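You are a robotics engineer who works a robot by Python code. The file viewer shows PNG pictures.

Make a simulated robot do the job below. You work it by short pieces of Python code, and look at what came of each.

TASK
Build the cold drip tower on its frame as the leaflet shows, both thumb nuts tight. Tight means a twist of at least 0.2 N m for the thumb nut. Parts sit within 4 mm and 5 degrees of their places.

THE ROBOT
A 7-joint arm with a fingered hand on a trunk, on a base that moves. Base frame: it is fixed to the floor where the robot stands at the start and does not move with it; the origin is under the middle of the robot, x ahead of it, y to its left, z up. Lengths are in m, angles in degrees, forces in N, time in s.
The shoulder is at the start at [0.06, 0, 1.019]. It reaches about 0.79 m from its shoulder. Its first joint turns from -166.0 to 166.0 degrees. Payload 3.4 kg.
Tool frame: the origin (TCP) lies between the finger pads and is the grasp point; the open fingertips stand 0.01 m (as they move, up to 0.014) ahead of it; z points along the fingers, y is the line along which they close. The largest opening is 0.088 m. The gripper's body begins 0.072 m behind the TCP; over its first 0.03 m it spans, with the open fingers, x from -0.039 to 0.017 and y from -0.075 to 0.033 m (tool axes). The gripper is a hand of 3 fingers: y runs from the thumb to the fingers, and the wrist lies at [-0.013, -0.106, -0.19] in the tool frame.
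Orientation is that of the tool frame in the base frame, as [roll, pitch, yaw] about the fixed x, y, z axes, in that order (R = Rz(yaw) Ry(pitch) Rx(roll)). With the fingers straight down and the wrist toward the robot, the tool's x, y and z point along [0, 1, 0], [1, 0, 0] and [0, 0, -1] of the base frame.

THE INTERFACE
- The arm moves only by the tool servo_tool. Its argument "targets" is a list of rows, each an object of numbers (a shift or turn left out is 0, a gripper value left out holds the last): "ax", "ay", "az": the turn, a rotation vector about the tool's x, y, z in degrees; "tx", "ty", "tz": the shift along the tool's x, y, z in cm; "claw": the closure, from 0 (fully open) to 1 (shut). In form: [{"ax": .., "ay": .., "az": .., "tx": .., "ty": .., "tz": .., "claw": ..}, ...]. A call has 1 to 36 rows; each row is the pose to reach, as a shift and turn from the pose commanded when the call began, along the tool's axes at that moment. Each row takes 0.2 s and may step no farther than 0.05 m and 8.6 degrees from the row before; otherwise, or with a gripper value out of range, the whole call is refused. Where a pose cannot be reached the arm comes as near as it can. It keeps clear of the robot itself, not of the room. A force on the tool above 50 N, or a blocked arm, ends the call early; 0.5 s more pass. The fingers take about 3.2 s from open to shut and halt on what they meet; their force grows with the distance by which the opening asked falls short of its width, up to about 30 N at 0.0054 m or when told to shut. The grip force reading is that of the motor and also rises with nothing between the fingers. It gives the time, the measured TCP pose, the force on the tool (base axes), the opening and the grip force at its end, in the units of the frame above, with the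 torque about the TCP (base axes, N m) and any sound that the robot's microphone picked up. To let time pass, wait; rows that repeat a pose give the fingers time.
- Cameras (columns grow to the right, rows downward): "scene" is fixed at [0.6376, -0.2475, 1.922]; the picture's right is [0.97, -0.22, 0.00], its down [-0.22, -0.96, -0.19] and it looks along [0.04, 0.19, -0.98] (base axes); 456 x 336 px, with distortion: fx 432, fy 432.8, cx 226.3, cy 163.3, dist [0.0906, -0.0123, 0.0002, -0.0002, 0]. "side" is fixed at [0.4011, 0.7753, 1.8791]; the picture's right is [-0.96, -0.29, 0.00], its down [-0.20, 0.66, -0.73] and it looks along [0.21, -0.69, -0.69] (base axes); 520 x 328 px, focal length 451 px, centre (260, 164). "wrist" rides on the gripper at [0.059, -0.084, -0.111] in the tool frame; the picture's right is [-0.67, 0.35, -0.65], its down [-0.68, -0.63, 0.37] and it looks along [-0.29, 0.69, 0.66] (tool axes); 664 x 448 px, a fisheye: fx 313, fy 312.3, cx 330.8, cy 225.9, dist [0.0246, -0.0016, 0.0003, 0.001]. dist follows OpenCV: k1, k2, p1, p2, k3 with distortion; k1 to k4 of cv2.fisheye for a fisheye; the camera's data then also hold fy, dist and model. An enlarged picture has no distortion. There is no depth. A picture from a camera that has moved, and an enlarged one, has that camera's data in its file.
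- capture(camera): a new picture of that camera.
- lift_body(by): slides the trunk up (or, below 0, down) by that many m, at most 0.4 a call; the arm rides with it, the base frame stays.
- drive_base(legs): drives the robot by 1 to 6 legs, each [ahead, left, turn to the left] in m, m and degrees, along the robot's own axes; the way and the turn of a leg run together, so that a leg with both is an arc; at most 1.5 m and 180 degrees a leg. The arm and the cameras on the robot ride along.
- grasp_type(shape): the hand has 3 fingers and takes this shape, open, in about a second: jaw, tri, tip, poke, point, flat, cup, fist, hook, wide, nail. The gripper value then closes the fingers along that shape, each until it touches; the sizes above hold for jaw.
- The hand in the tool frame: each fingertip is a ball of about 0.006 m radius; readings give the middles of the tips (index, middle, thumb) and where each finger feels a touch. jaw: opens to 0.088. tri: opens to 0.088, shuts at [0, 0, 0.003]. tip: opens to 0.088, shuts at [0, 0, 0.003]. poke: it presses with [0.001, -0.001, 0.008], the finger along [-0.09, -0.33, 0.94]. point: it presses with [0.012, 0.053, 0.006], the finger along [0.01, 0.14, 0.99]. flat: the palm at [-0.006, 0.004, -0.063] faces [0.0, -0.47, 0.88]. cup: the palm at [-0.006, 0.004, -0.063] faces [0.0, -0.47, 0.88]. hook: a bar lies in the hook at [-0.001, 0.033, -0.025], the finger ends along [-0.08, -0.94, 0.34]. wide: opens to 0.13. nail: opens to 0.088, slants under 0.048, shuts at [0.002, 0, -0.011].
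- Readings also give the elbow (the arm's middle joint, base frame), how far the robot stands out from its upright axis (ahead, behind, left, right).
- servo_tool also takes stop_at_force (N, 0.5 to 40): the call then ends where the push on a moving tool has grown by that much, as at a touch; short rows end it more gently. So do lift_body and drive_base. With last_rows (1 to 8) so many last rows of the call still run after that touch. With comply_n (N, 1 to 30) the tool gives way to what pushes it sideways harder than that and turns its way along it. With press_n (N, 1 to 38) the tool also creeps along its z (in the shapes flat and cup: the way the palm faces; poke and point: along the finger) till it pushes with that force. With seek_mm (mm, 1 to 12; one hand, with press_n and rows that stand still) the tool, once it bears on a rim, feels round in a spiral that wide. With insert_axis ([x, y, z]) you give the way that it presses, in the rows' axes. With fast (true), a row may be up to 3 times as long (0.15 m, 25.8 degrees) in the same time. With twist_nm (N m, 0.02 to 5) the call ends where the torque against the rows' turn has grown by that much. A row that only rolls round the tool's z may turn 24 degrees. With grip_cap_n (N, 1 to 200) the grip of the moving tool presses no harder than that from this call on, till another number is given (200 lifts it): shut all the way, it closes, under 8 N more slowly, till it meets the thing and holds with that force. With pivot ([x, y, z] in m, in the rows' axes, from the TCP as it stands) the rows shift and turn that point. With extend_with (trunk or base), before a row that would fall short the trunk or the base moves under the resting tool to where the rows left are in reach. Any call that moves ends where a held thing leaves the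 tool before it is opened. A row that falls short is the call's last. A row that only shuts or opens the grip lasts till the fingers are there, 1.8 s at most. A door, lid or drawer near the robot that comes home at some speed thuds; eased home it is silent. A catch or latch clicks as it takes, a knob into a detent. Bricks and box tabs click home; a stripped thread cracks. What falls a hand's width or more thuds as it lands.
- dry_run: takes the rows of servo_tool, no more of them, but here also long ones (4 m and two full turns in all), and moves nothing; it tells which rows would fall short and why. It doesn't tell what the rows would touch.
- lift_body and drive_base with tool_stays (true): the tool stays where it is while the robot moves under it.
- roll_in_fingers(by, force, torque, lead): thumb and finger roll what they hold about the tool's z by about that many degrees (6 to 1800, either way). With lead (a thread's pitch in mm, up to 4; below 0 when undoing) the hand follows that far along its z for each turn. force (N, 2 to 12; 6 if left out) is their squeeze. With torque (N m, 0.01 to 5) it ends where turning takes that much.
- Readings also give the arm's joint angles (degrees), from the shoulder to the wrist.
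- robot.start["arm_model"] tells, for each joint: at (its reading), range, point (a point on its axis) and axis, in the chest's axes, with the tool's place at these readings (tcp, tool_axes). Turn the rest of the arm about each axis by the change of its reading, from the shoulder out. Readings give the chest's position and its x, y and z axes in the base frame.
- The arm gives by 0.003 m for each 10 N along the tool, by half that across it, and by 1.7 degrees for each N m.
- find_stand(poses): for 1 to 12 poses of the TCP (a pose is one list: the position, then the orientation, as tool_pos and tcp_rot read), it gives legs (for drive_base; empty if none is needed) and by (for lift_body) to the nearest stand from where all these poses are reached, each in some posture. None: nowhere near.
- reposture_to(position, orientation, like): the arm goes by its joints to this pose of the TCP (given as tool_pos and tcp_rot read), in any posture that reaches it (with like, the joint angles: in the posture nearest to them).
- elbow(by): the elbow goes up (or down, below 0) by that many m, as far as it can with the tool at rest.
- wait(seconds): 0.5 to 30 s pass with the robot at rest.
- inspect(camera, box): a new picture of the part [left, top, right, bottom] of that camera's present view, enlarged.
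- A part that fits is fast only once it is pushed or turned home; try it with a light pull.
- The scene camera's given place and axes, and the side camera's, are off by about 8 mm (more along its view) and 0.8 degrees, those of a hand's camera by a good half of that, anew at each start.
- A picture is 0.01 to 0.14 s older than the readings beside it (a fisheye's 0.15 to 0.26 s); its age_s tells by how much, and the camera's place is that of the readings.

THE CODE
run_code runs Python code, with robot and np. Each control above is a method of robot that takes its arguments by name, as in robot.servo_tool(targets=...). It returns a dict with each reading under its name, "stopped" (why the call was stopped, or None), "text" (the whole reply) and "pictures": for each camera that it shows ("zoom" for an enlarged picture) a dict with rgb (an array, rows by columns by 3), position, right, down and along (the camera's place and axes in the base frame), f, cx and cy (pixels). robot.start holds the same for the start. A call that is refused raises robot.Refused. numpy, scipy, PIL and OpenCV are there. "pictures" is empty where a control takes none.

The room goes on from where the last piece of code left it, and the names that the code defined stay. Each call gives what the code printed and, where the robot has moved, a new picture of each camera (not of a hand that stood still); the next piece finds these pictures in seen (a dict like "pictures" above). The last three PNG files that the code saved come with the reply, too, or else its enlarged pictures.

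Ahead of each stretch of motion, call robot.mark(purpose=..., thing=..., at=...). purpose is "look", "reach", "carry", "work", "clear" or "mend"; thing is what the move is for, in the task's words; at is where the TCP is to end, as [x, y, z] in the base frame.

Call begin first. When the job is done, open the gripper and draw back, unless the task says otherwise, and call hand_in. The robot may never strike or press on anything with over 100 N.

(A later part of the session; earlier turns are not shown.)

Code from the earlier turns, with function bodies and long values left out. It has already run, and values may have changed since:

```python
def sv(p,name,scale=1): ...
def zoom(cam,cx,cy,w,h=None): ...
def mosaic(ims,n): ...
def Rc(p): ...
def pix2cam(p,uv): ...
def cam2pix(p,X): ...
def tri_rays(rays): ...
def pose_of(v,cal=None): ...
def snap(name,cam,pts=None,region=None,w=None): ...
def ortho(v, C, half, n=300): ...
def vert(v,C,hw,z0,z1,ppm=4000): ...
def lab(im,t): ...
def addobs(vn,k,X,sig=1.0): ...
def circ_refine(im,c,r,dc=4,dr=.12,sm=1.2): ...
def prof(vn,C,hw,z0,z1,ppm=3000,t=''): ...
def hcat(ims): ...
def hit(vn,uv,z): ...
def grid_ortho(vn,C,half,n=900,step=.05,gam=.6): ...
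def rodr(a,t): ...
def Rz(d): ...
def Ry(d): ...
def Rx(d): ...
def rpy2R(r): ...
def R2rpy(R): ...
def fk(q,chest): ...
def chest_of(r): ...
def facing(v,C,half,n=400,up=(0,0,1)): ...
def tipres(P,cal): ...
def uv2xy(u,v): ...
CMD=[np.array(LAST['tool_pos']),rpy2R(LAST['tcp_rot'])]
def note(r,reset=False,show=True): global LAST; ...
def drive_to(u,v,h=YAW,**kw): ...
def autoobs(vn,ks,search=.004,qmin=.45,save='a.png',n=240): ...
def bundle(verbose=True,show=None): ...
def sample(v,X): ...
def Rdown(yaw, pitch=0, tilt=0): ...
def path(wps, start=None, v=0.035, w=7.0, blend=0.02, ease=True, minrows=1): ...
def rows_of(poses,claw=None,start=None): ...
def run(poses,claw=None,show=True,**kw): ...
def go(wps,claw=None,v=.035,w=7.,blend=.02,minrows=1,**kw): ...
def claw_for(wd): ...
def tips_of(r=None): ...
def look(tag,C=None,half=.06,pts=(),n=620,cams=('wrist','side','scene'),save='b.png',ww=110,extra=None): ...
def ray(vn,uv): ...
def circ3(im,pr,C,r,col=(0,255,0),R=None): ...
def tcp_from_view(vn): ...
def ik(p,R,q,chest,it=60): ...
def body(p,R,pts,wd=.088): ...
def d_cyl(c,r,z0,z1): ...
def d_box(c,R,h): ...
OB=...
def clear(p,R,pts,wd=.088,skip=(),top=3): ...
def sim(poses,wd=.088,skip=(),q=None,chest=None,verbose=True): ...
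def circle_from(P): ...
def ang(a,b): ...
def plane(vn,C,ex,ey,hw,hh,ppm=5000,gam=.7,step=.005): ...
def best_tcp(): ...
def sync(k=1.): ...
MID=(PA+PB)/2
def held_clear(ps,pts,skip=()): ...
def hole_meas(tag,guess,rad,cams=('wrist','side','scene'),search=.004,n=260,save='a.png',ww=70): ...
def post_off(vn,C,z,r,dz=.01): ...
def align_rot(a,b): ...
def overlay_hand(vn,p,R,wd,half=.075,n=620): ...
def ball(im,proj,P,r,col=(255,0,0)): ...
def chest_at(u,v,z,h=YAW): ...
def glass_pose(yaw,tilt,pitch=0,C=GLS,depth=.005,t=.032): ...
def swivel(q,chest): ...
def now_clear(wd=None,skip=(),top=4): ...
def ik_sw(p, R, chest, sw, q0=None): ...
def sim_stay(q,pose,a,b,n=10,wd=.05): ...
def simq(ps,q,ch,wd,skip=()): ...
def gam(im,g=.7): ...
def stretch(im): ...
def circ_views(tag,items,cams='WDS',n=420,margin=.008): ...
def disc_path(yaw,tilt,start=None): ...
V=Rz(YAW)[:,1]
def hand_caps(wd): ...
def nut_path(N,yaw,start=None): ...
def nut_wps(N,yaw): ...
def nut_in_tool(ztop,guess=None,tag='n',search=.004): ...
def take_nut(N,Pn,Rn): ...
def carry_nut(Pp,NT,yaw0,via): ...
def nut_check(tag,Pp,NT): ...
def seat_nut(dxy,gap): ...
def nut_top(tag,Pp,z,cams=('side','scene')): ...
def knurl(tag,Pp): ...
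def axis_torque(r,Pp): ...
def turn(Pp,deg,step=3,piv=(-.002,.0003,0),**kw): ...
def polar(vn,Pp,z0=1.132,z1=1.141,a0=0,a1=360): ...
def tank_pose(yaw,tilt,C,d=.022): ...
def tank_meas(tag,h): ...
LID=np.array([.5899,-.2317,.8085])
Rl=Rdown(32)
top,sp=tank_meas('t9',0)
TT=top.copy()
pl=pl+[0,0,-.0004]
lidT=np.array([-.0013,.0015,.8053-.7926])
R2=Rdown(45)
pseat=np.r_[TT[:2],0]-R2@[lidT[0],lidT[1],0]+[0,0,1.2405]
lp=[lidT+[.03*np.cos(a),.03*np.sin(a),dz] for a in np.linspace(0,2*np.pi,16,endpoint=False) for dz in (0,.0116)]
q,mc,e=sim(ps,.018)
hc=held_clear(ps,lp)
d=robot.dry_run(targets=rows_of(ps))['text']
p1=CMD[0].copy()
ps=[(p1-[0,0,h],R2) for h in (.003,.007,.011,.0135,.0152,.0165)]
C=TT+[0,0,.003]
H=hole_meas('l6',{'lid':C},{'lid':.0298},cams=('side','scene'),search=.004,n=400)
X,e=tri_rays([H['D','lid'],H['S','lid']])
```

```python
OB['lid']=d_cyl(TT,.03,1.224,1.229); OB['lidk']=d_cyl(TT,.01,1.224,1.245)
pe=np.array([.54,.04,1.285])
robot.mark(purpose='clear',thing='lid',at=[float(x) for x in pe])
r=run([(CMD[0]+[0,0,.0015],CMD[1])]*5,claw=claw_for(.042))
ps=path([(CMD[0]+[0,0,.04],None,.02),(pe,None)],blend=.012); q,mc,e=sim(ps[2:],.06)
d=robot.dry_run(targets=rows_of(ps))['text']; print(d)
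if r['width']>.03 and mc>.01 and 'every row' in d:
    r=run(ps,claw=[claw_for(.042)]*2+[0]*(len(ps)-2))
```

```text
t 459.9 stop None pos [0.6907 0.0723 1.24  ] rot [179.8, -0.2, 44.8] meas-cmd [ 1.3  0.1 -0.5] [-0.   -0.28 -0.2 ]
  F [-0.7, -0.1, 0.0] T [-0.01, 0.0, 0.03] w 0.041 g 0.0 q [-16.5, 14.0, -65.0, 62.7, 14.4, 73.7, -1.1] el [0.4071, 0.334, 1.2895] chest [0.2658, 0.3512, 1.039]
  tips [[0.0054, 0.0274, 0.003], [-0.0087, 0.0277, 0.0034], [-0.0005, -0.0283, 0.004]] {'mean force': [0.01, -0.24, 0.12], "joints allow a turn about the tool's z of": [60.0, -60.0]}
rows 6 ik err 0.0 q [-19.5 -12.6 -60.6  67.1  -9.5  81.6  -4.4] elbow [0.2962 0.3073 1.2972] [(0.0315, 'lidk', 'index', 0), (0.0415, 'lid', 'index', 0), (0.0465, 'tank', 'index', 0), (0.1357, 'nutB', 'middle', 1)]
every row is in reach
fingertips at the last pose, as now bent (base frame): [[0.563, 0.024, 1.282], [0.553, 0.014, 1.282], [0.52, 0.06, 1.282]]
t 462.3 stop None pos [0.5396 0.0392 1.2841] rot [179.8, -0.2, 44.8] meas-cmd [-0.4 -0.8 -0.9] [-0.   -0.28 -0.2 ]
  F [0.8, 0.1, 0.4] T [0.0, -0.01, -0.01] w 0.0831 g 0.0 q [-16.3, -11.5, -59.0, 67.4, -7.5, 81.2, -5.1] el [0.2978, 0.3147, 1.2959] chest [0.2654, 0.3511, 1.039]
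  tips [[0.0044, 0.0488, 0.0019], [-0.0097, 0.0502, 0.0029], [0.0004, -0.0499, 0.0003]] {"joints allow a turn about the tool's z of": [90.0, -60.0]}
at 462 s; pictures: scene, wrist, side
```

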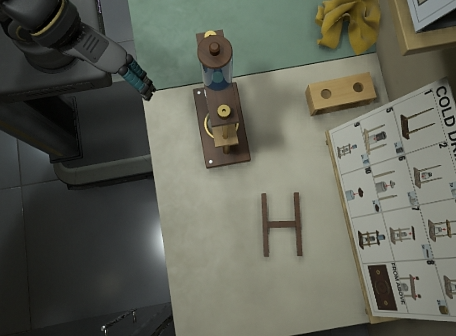

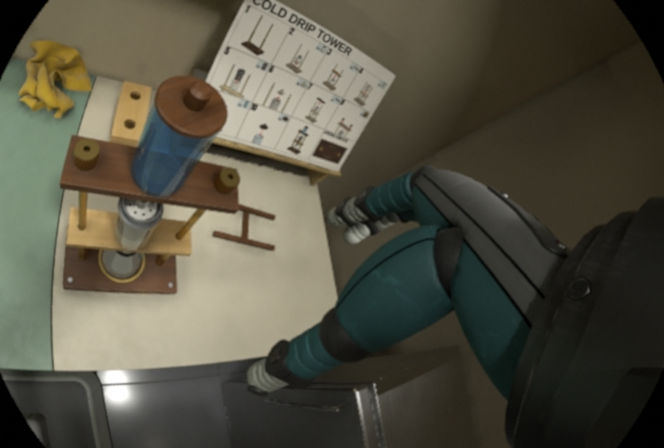

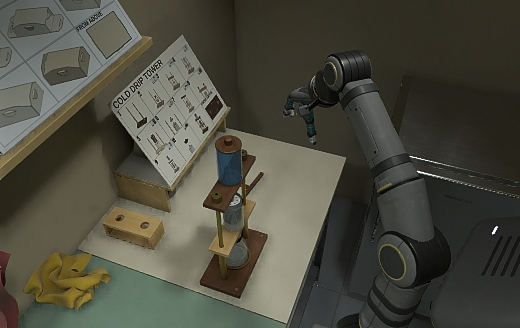

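```python
G={'lid':TT+[0,0,.003],'ktop':TT+[0,0,.021]}
H=hole_meas('f0',G,{'lid':.0298,'ktop':.006},cams=('side','scene'),search=.003,n=300)
for k in G:
    X,e=tri_rays([H['D',k],H['S',k]]); print(k,X,np.round(e[0]*1000,2),'from the frame axis mm',np.round((X-MID)[:2]*1000,1))
pts=[np.r_[MID[:2],z]+s*np.r_[V[:2],0] for z in np.arange(.80,1.27,.06) for s in (-.06,0,.06)]
vd=snap('Df1','side',pts=pts); vw=snap('Wf1','wrist',region=(50,65,250,300),w=110)
Cc=np.r_[MID[:2],1.02]
a,_,_=facing(vd,Cc,.24,900,up=(0,0,1)); b,_,_=facing(vw,np.r_[MID[:2],1.10],.22,900,up=(0,0,1))
sv(hcat([a[:,200:700],b[:,100:800]]),'b.png')
z=robot.inspect(camera='wrist',box=[275,105,365,175])['pictures']['zoom']['rgb']
s0=robot.start['pictures']['scene']['rgb']; s1=robot.capture(camera='scene')['pictures']['scene']['rgb']
sv(hcat([z,s0,s1]),'c.png')
```

```text
Df0 lid [-0.68  0.62] r 29.82 q 1.05
Df0 ktop [-0.42 -0.01] r 6.02 q 0.36
Sf0 lid [-0.77  1.31] r 29.83 q 1.02
Sf0 ktop [-0.7   1.61] r 6.03 q 0.83
lid [0.6887 0.0713 1.2274] 0.03 from the frame axis mm [-0.6  0.9]
ktop [0.6888 0.0714 1.2459] 0.05 from the frame axis mm [-0.6  0.9]
at 462 s; pictures: a.png, b.png, c.png
```

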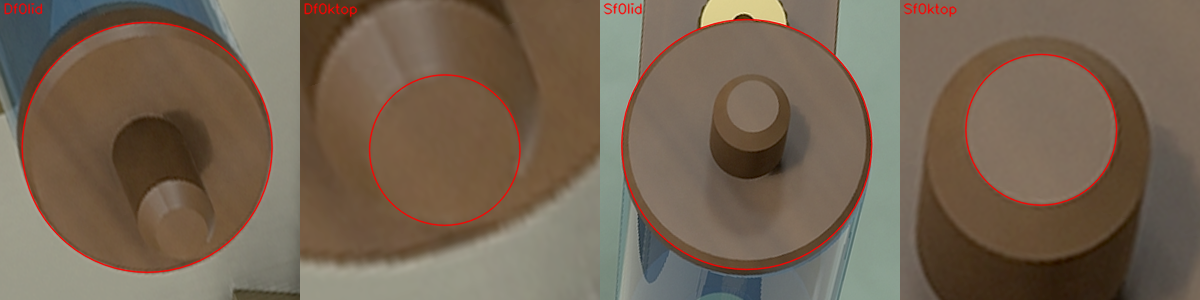

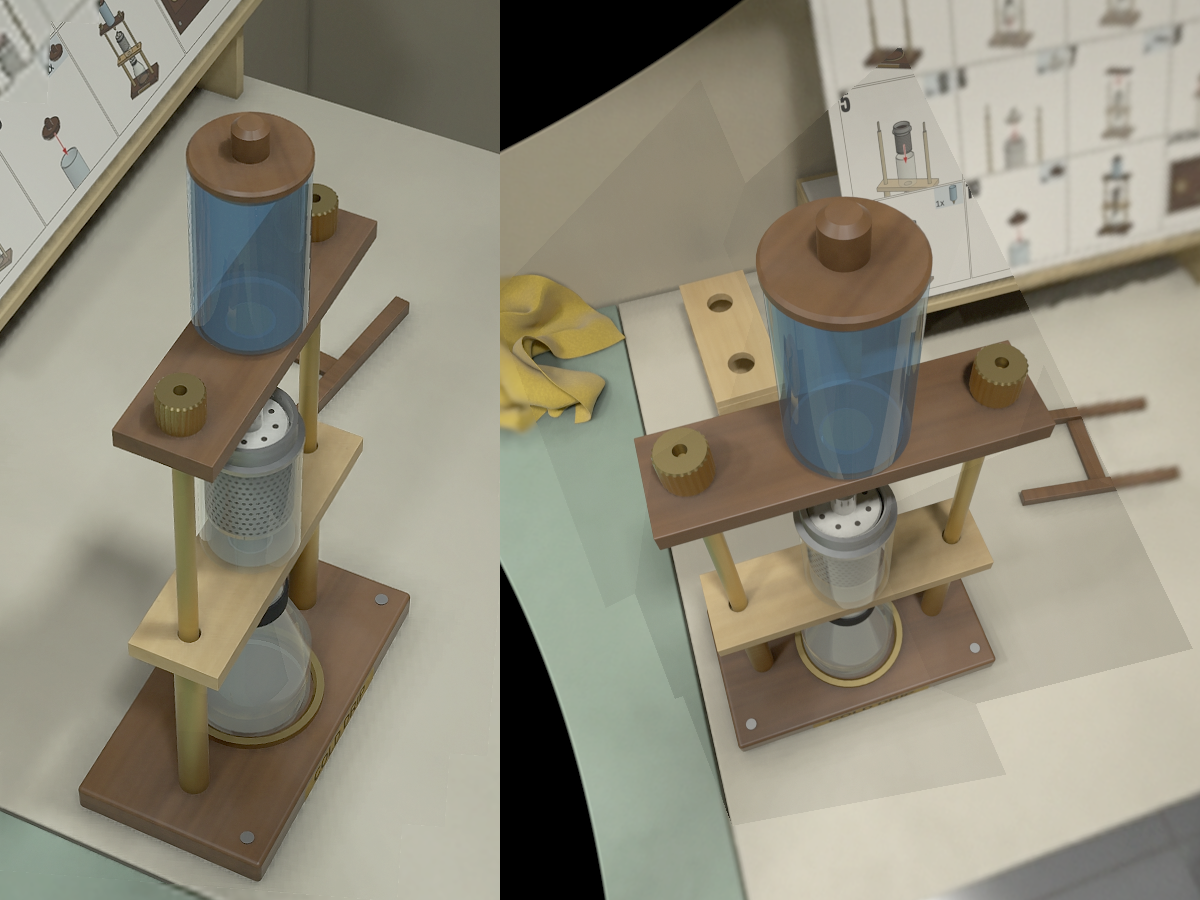

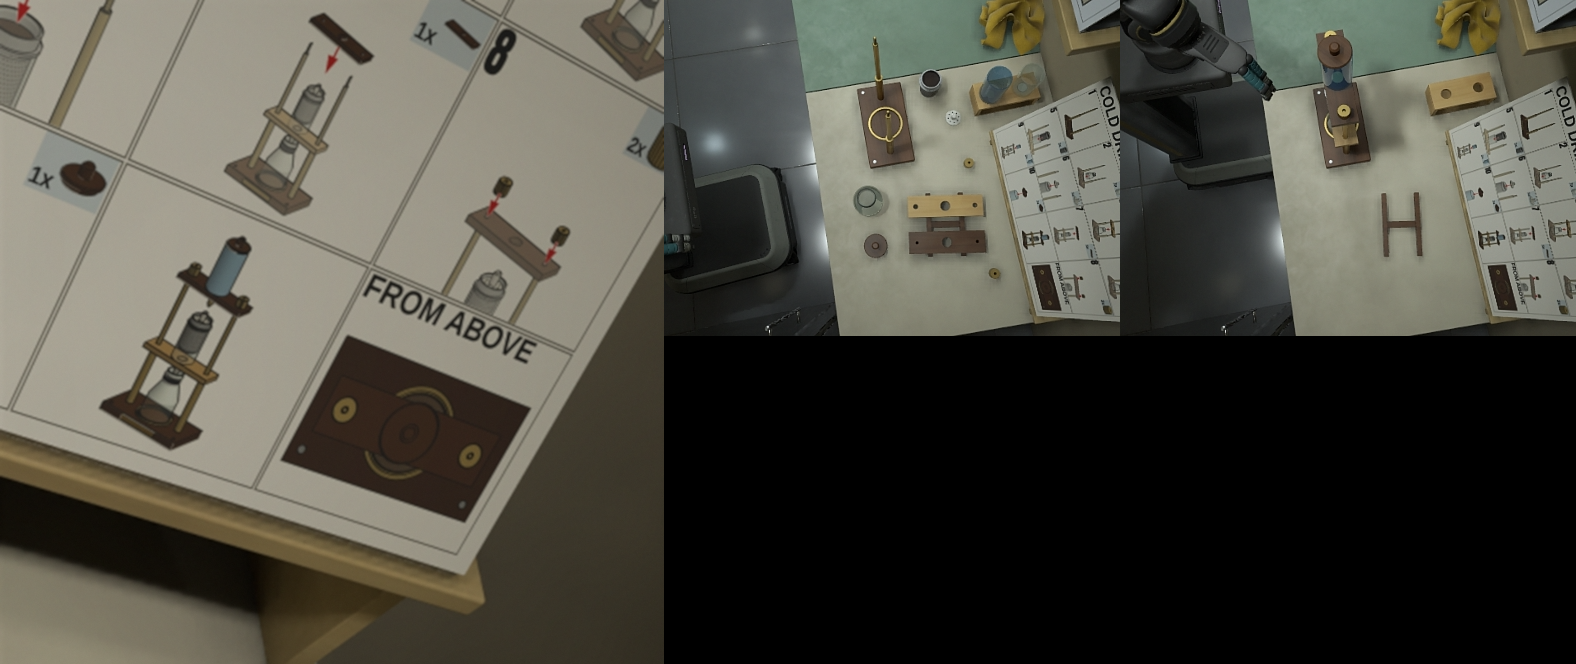

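Request:
hand_in()

```text
Handed in.
```

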